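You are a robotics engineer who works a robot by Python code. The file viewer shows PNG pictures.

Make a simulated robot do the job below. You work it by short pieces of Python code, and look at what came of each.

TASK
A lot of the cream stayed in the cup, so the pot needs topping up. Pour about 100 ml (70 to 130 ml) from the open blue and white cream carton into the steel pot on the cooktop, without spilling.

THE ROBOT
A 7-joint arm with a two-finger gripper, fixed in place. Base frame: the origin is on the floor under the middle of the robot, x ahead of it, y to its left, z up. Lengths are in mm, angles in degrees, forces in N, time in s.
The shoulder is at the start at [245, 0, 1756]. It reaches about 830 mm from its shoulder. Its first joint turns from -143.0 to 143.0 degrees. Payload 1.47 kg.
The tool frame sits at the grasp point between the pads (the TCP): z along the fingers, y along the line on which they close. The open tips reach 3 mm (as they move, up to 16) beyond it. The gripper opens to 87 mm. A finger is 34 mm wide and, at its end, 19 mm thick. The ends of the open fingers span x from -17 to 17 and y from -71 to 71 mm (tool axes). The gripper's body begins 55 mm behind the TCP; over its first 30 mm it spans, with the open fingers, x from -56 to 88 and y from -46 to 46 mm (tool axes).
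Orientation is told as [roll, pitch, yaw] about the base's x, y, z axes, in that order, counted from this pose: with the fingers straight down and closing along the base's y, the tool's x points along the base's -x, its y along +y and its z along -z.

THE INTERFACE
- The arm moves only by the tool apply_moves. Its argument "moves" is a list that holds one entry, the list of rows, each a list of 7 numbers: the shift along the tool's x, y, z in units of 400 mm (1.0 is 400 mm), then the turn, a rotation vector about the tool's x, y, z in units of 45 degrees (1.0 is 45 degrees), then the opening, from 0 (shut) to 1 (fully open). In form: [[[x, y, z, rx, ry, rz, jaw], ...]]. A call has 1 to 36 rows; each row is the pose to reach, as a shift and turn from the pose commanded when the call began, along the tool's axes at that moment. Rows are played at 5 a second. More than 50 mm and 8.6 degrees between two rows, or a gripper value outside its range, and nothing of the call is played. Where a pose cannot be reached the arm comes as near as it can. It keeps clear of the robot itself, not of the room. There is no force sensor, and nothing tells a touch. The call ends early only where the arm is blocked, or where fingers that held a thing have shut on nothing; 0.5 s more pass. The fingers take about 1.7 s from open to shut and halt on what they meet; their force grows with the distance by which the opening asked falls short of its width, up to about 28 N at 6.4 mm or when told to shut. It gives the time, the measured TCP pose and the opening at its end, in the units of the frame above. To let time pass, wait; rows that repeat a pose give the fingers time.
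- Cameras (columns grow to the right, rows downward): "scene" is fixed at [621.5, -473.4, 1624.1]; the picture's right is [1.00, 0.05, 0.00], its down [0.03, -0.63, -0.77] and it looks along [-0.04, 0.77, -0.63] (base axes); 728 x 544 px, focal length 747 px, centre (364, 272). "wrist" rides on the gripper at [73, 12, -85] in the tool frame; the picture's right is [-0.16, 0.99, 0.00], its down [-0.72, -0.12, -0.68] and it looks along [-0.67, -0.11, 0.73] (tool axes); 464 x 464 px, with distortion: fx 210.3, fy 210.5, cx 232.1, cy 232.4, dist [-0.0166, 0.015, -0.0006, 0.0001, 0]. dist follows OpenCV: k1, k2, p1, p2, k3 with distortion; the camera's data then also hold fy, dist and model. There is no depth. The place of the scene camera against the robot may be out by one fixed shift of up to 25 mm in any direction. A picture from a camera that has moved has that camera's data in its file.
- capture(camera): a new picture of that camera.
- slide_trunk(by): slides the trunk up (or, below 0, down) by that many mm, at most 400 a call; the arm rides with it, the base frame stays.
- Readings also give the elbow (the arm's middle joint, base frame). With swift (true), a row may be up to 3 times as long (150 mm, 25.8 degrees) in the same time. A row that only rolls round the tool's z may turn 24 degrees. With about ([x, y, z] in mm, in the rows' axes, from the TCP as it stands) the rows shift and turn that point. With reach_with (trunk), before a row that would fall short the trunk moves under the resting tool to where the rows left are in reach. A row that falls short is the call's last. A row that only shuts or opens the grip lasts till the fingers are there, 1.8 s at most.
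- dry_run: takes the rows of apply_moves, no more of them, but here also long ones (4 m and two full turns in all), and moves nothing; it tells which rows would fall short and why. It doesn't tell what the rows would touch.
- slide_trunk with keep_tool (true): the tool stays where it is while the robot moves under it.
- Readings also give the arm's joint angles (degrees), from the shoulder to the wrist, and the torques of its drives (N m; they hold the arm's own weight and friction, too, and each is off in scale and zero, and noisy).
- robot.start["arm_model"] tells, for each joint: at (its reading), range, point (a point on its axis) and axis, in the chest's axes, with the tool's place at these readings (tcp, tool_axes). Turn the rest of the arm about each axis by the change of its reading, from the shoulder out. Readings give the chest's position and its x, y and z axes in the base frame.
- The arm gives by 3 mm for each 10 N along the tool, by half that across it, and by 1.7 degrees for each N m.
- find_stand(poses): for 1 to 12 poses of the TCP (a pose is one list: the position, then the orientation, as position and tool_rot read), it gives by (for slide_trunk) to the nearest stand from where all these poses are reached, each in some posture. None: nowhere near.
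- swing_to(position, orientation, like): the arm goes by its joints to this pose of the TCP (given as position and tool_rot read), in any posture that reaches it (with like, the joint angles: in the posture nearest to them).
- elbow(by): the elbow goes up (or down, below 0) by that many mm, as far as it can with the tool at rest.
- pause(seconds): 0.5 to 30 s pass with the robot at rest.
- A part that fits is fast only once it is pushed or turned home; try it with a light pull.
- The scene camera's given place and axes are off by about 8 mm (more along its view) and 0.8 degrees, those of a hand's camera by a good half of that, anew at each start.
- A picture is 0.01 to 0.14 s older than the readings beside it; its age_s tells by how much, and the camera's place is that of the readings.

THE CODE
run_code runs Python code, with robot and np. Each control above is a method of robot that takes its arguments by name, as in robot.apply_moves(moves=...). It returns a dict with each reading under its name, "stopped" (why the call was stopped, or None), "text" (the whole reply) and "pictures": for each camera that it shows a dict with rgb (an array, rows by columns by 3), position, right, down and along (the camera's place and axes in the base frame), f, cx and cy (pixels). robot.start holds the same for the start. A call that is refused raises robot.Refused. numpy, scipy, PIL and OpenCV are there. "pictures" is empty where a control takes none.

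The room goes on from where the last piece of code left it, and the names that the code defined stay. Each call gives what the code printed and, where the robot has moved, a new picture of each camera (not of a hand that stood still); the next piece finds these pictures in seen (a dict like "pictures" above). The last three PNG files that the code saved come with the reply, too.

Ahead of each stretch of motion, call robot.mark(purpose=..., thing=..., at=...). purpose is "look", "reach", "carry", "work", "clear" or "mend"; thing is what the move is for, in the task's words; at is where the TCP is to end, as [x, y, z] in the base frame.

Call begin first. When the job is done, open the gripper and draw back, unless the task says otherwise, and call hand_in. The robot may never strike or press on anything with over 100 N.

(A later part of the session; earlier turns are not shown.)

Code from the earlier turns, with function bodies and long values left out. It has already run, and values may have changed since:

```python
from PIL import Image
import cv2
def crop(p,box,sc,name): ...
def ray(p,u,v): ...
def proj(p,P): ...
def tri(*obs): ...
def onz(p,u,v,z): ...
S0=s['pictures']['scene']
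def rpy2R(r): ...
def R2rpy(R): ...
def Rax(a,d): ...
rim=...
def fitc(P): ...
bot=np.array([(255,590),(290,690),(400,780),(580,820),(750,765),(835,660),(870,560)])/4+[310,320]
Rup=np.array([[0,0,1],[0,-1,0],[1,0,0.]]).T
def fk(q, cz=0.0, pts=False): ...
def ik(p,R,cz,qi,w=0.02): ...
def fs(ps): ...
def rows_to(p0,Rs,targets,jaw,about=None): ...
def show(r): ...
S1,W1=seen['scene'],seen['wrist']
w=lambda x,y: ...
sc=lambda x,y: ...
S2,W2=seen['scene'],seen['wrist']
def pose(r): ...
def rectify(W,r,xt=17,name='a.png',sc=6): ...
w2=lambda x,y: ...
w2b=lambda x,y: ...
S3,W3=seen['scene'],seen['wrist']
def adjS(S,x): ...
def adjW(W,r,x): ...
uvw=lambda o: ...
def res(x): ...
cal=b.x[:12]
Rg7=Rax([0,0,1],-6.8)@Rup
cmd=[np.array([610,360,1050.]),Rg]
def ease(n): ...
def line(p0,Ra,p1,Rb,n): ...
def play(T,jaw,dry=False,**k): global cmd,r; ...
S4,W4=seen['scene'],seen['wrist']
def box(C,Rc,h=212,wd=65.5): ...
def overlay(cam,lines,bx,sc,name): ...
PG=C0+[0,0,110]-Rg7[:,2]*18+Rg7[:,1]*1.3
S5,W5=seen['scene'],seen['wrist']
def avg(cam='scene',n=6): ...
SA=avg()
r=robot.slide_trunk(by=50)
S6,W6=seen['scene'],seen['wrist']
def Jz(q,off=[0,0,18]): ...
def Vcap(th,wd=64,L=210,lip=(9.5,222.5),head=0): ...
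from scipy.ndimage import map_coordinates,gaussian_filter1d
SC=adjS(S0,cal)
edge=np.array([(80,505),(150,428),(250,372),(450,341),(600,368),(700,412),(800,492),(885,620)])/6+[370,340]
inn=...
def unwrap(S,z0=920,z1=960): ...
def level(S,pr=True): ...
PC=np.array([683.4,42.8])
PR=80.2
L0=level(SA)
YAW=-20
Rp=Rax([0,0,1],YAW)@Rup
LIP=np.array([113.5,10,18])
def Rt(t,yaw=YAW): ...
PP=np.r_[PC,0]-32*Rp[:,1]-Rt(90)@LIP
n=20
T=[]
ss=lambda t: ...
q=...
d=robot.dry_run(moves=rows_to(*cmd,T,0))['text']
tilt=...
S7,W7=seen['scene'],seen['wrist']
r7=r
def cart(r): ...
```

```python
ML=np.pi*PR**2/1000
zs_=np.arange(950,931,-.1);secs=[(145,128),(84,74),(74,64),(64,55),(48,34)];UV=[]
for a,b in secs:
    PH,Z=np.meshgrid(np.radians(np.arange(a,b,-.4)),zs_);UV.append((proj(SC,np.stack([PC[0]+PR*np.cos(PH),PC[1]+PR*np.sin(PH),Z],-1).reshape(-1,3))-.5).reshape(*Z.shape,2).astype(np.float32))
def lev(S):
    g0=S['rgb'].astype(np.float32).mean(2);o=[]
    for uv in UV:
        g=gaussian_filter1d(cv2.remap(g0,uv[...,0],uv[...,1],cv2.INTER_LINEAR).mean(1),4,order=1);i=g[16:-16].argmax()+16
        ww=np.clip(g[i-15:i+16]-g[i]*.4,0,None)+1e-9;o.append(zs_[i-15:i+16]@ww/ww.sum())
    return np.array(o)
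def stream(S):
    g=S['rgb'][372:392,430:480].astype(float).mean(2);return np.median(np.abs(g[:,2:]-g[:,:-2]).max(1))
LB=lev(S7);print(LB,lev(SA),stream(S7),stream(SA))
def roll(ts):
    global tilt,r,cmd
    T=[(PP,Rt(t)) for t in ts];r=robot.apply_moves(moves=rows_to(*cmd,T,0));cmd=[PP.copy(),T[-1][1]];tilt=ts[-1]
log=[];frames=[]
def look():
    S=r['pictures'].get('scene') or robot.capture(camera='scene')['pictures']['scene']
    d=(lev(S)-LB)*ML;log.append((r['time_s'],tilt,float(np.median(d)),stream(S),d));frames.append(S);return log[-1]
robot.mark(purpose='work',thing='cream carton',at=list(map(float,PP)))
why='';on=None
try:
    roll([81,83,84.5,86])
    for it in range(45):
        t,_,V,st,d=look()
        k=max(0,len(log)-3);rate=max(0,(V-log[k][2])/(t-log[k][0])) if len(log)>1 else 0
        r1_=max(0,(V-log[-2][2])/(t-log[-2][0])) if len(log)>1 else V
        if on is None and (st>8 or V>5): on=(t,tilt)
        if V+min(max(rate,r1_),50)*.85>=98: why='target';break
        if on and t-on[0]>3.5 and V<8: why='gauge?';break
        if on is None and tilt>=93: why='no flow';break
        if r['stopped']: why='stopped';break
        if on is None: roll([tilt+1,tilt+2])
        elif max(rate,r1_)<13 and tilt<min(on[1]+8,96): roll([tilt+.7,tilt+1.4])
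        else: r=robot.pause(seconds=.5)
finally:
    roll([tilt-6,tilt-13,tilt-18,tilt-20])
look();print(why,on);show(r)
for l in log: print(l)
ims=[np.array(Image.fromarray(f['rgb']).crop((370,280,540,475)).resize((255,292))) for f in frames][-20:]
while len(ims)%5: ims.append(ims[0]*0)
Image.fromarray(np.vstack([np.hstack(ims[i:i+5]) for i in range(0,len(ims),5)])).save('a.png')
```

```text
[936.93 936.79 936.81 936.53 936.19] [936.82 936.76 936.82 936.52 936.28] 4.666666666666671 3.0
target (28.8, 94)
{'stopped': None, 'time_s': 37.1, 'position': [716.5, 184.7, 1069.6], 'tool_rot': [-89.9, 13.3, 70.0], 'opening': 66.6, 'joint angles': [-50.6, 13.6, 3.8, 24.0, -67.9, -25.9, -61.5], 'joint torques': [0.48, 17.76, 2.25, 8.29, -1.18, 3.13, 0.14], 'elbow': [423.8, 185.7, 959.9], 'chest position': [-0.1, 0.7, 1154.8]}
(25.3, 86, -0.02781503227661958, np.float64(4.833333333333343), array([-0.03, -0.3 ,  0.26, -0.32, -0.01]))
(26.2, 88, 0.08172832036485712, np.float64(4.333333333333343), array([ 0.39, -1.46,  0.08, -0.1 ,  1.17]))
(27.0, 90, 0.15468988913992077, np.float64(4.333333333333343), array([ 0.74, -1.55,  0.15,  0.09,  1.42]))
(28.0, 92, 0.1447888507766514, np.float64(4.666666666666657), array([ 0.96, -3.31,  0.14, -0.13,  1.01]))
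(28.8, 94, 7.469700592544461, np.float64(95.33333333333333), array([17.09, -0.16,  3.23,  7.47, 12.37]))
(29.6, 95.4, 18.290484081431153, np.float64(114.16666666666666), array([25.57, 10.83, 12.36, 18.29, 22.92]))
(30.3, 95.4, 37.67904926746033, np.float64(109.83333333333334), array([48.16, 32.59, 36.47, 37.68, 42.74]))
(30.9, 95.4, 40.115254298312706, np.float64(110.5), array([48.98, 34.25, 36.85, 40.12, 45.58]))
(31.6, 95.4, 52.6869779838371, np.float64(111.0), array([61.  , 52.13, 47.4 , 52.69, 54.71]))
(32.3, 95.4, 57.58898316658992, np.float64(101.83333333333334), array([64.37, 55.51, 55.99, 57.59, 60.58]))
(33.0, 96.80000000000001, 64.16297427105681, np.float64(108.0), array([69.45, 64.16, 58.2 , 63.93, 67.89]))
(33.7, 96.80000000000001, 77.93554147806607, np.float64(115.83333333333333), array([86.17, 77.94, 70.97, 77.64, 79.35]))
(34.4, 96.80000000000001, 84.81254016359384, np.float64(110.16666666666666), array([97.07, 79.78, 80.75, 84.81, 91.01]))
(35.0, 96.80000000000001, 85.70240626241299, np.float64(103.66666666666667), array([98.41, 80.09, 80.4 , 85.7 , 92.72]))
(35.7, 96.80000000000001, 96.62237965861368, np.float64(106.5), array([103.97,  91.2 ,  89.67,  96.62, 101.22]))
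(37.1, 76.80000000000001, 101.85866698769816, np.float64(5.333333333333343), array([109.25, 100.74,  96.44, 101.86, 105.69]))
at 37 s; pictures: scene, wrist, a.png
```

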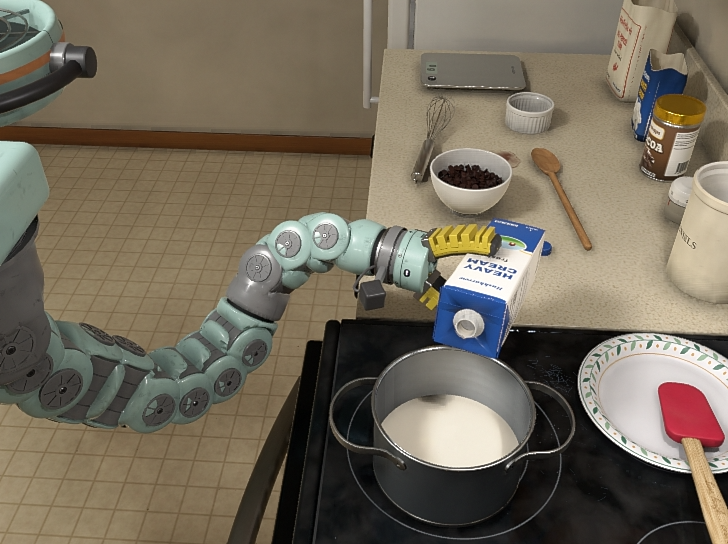

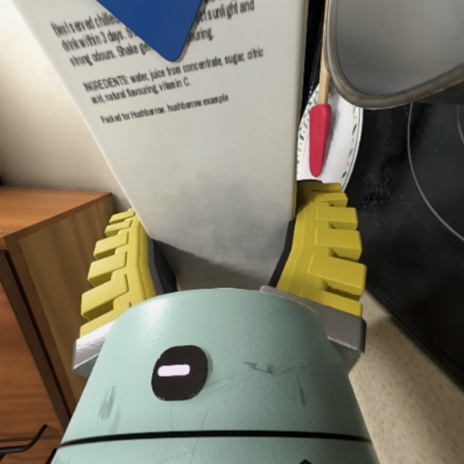

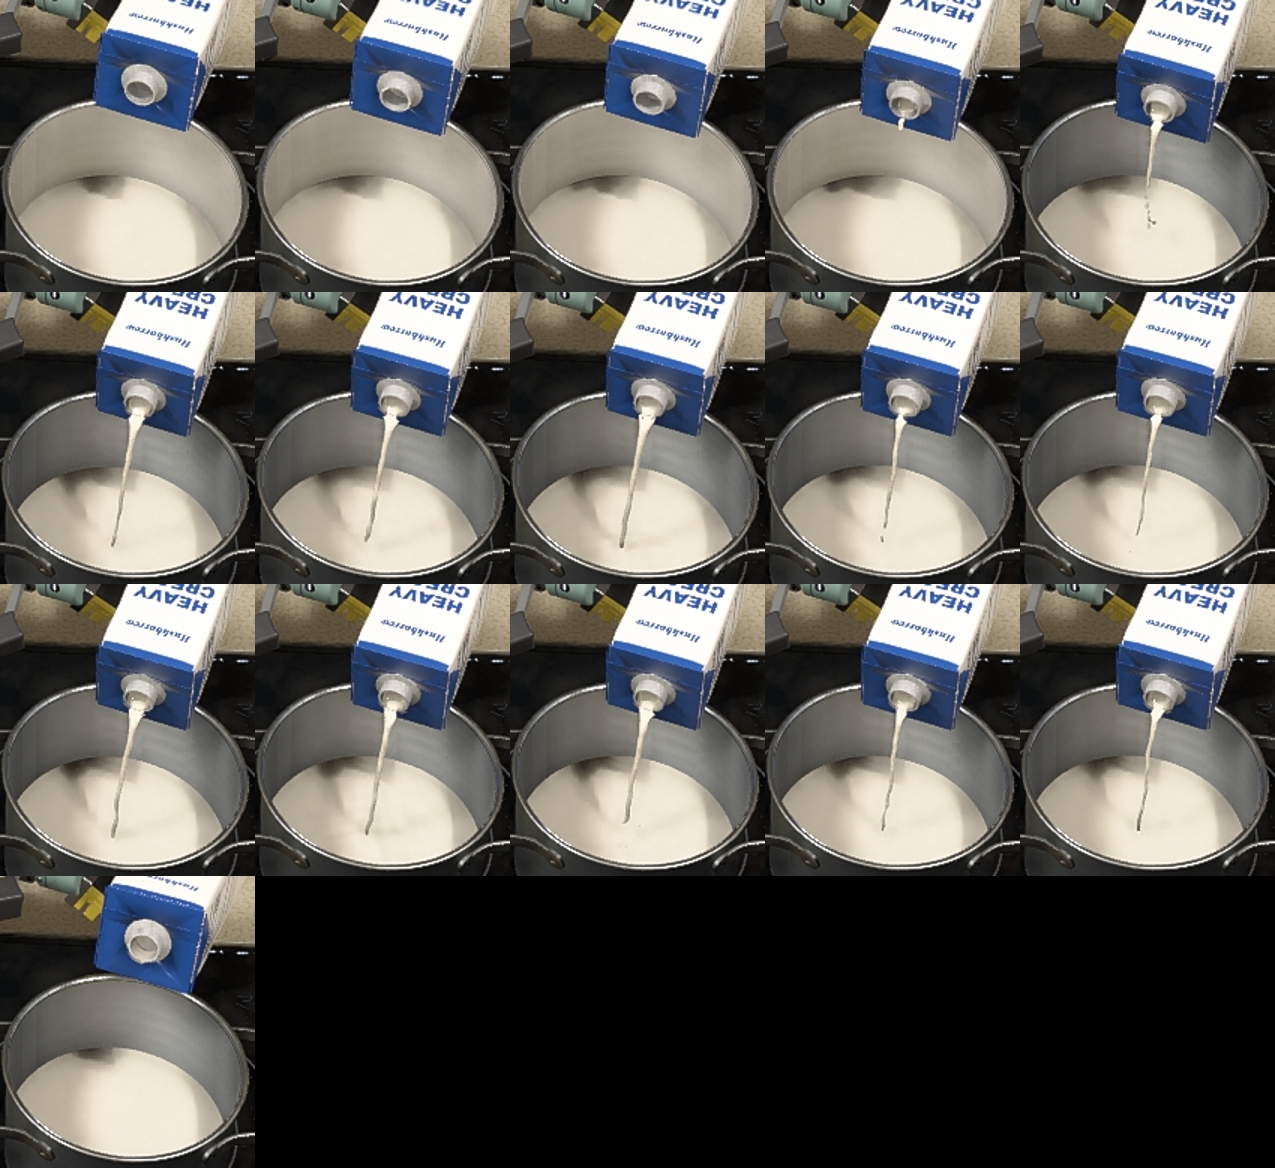

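```python
print((lev(avg())-LB)*ML)
J=Jz(np.array(r['joint angles']));dt=np.array(r7['joint torques'])-r['joint torques'];print('weight lost g',J@dt/(J@J)/9.81*1000)
n=22;T=[];PE=PG+[0,0,1];t0=tilt
for i in range(1,n+1):
    a=ss((i-2)/15);p=PP+(PE-PP)*a;p[2]=PP[2]+(PE[2]-PP[2])*ss((i-13)/9)
    T.append((p,Rt(t0*(1-ss(i/15)),YAW+(-6.8-YAW)*a)))
d=robot.dry_run(moves=rows_to(*cmd,T,0))['text'];print(d)
if d.startswith('every'):
    robot.mark(purpose='carry',thing='cream carton',at=list(map(float,PE)));play(T,0)
    crop(robot.capture(camera='scene')['pictures']['scene'],(425,140,595,320),6,'b.png')
```

```text
[107.82  98.92  93.82 102.01 105.  ]
weight lost g 119.20242830609205
every row is in reach
{'stopped': None, 'time_s': 43.0, 'position': [781.0, 344.0, 1024.1], 'tool_rot': [-14.2, 89.7, 158.8], 'opening': 66.6, 'joint angles': [-56.9, 25.4, 4.1, 2.8, -89.3, -18.5, -87.4], 'joint torques': [0.08, 22.32, 1.02, 10.61, -1.41, -0.2, -0.03], 'elbow': [450.8, 261.1, 1032.8], 'chest position': [-0.1, 0.7, 1154.8]}
err [-0.27  0.66 -0.4 ] [ 0.11  0.28 -0.2 ]
at 43 s; pictures: scene, wrist, b.png
```

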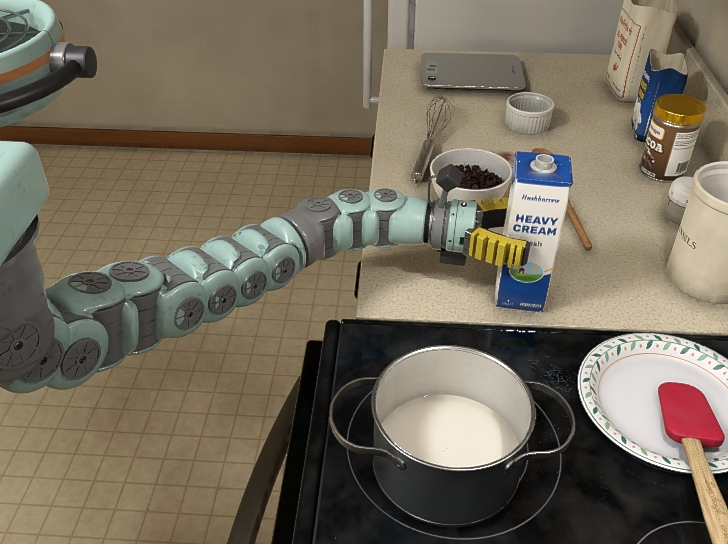

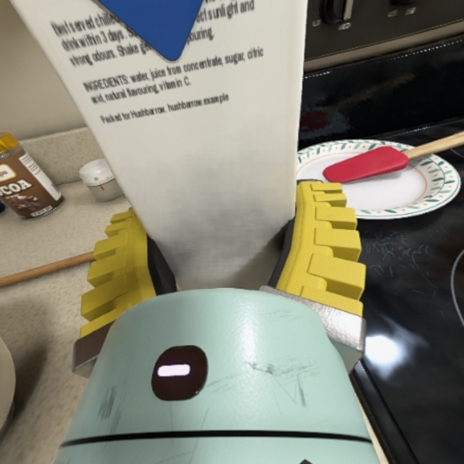

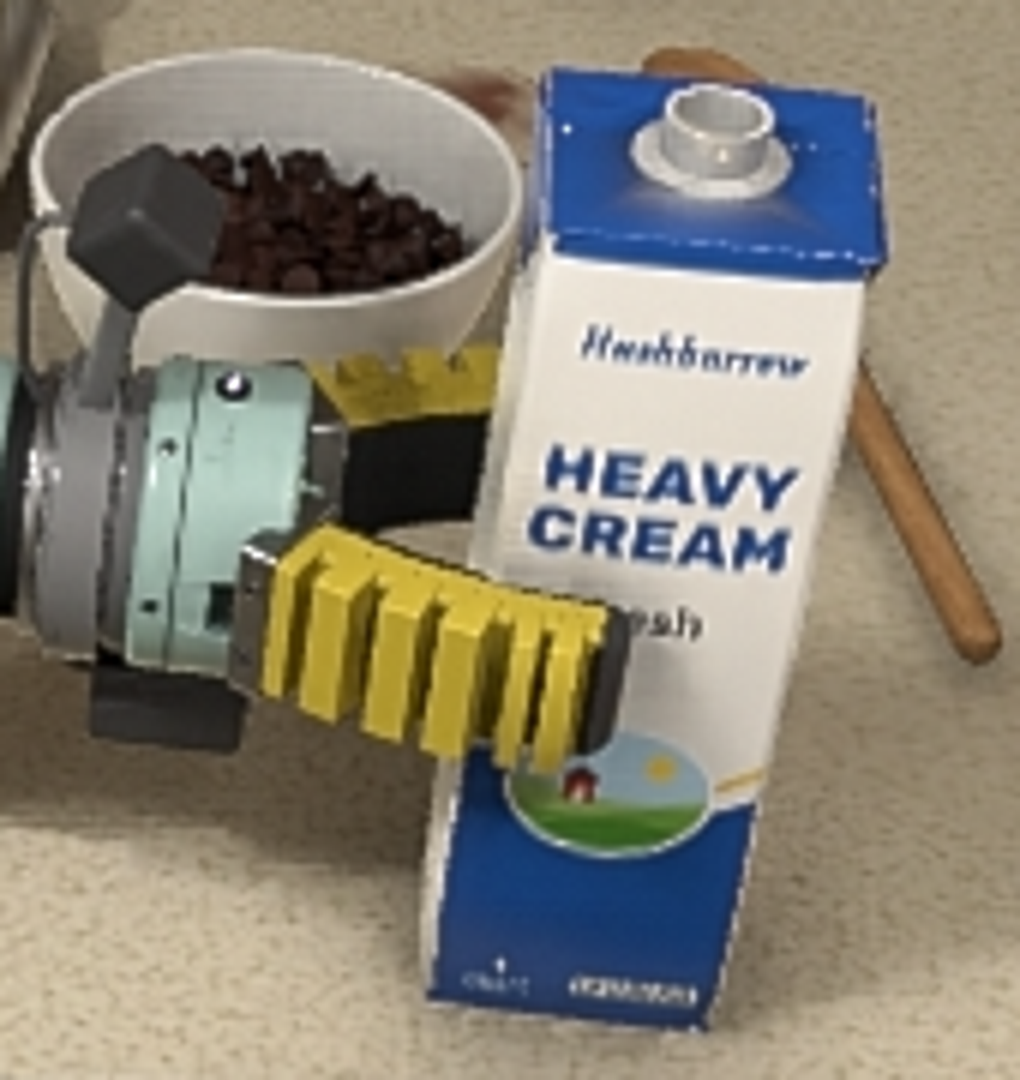

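```python
PD=PE-[0,0,1.5];PB=PD-Rg7[:,2]*150+[0,0,35]
T=[(PD,Rg7),(PD,Rg7)]+line(PD,Rg7,PB,Rg7,7)
robot.mark(purpose='clear',thing='cream carton',at=list(map(float,PB)))
play(T,[0]+[1]*8)
SE=avg();print((lev(SE)-LB)*ML)
Image.fromarray(np.hstack([S1['rgb'][40:,320:],SE['rgb'][40:,320:]])).resize((1632,1008),Image.BICUBIC).save('a.png')
```

```text
{'stopped': None, 'time_s': 45.7, 'position': [633.5, 361.3, 1057.7], 'tool_rot': [-40.6, 89.9, 132.7], 'opening': 87.0, 'joint angles': [-70.6, 17.1, 1.3, 17.7, -80.6, -26.2, -123.0], 'joint torques': [-0.06, 15.02, 1.13, 4.02, -1.21, 0.87, 0.06], 'elbow': [349.9, 267.0, 975.9], 'chest position': [0.2, 0.8, 1154.8]}
err [ 1.17  0.2  -0.3 ] [0.07 0.07 0.1 ]
[91.65 95.17 91.04 98.   99.6 ]
at 46 s; pictures: scene, wrist, a.png
```

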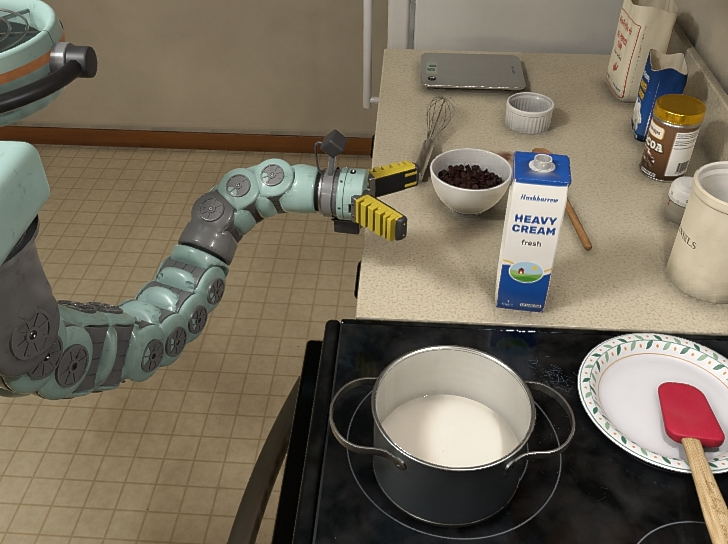

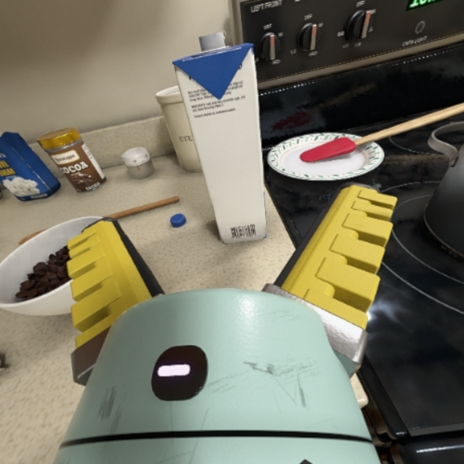

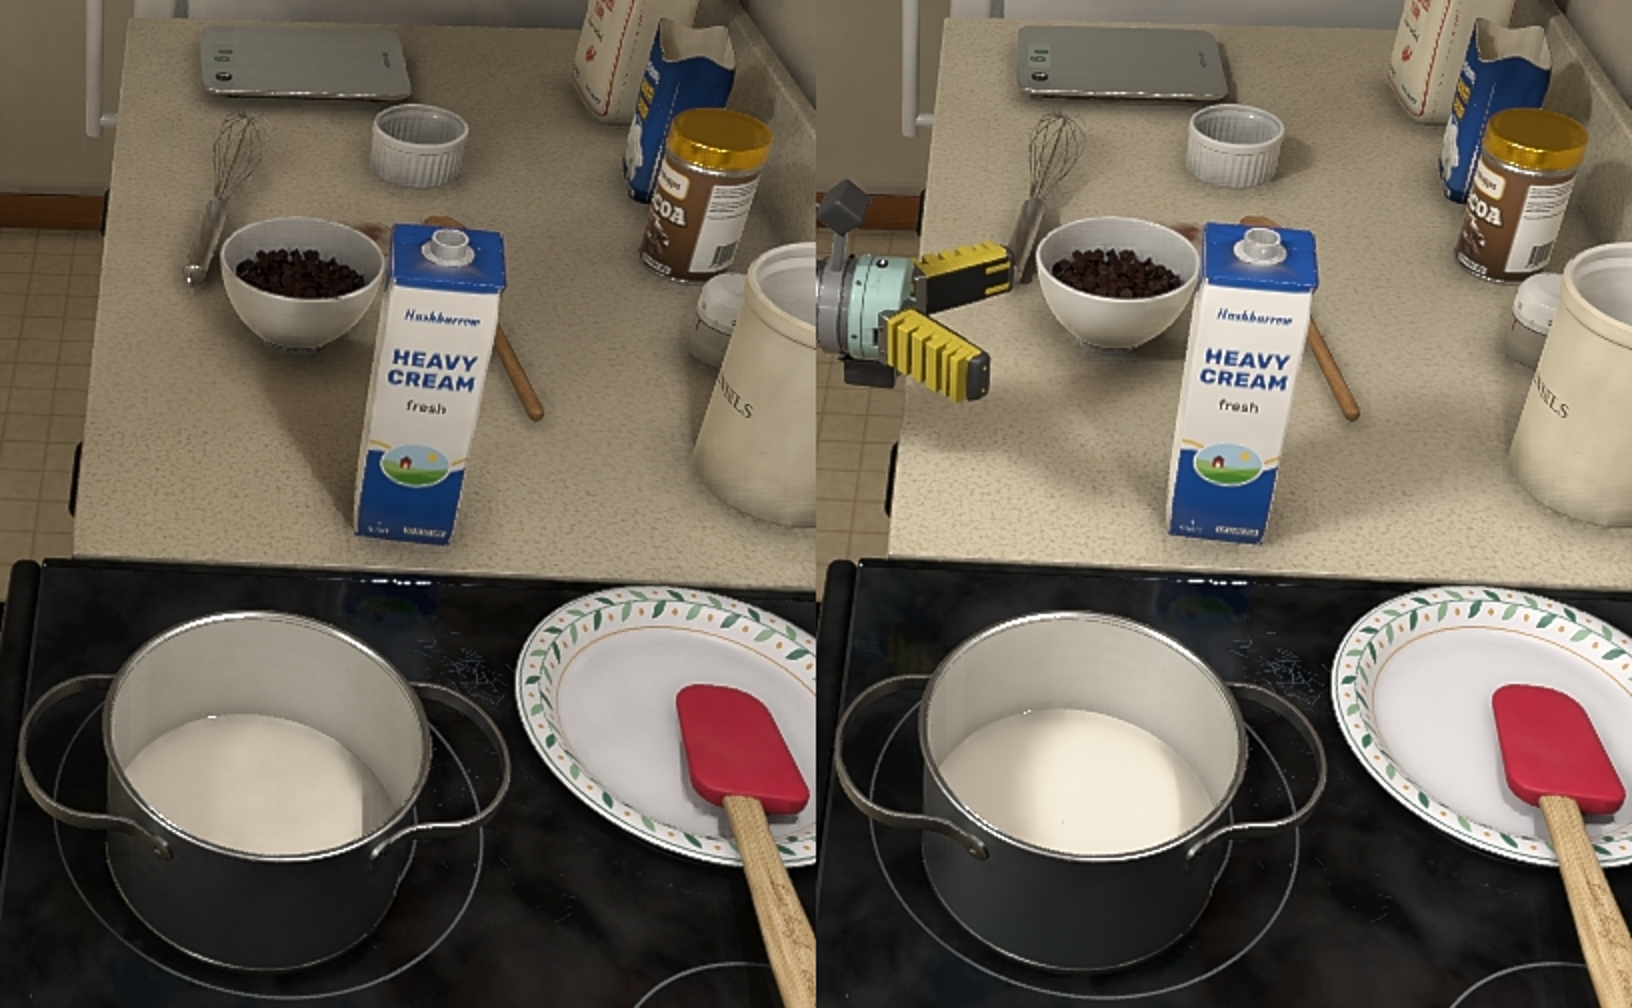

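Request:
hand_in()

```text
Handed in.
```

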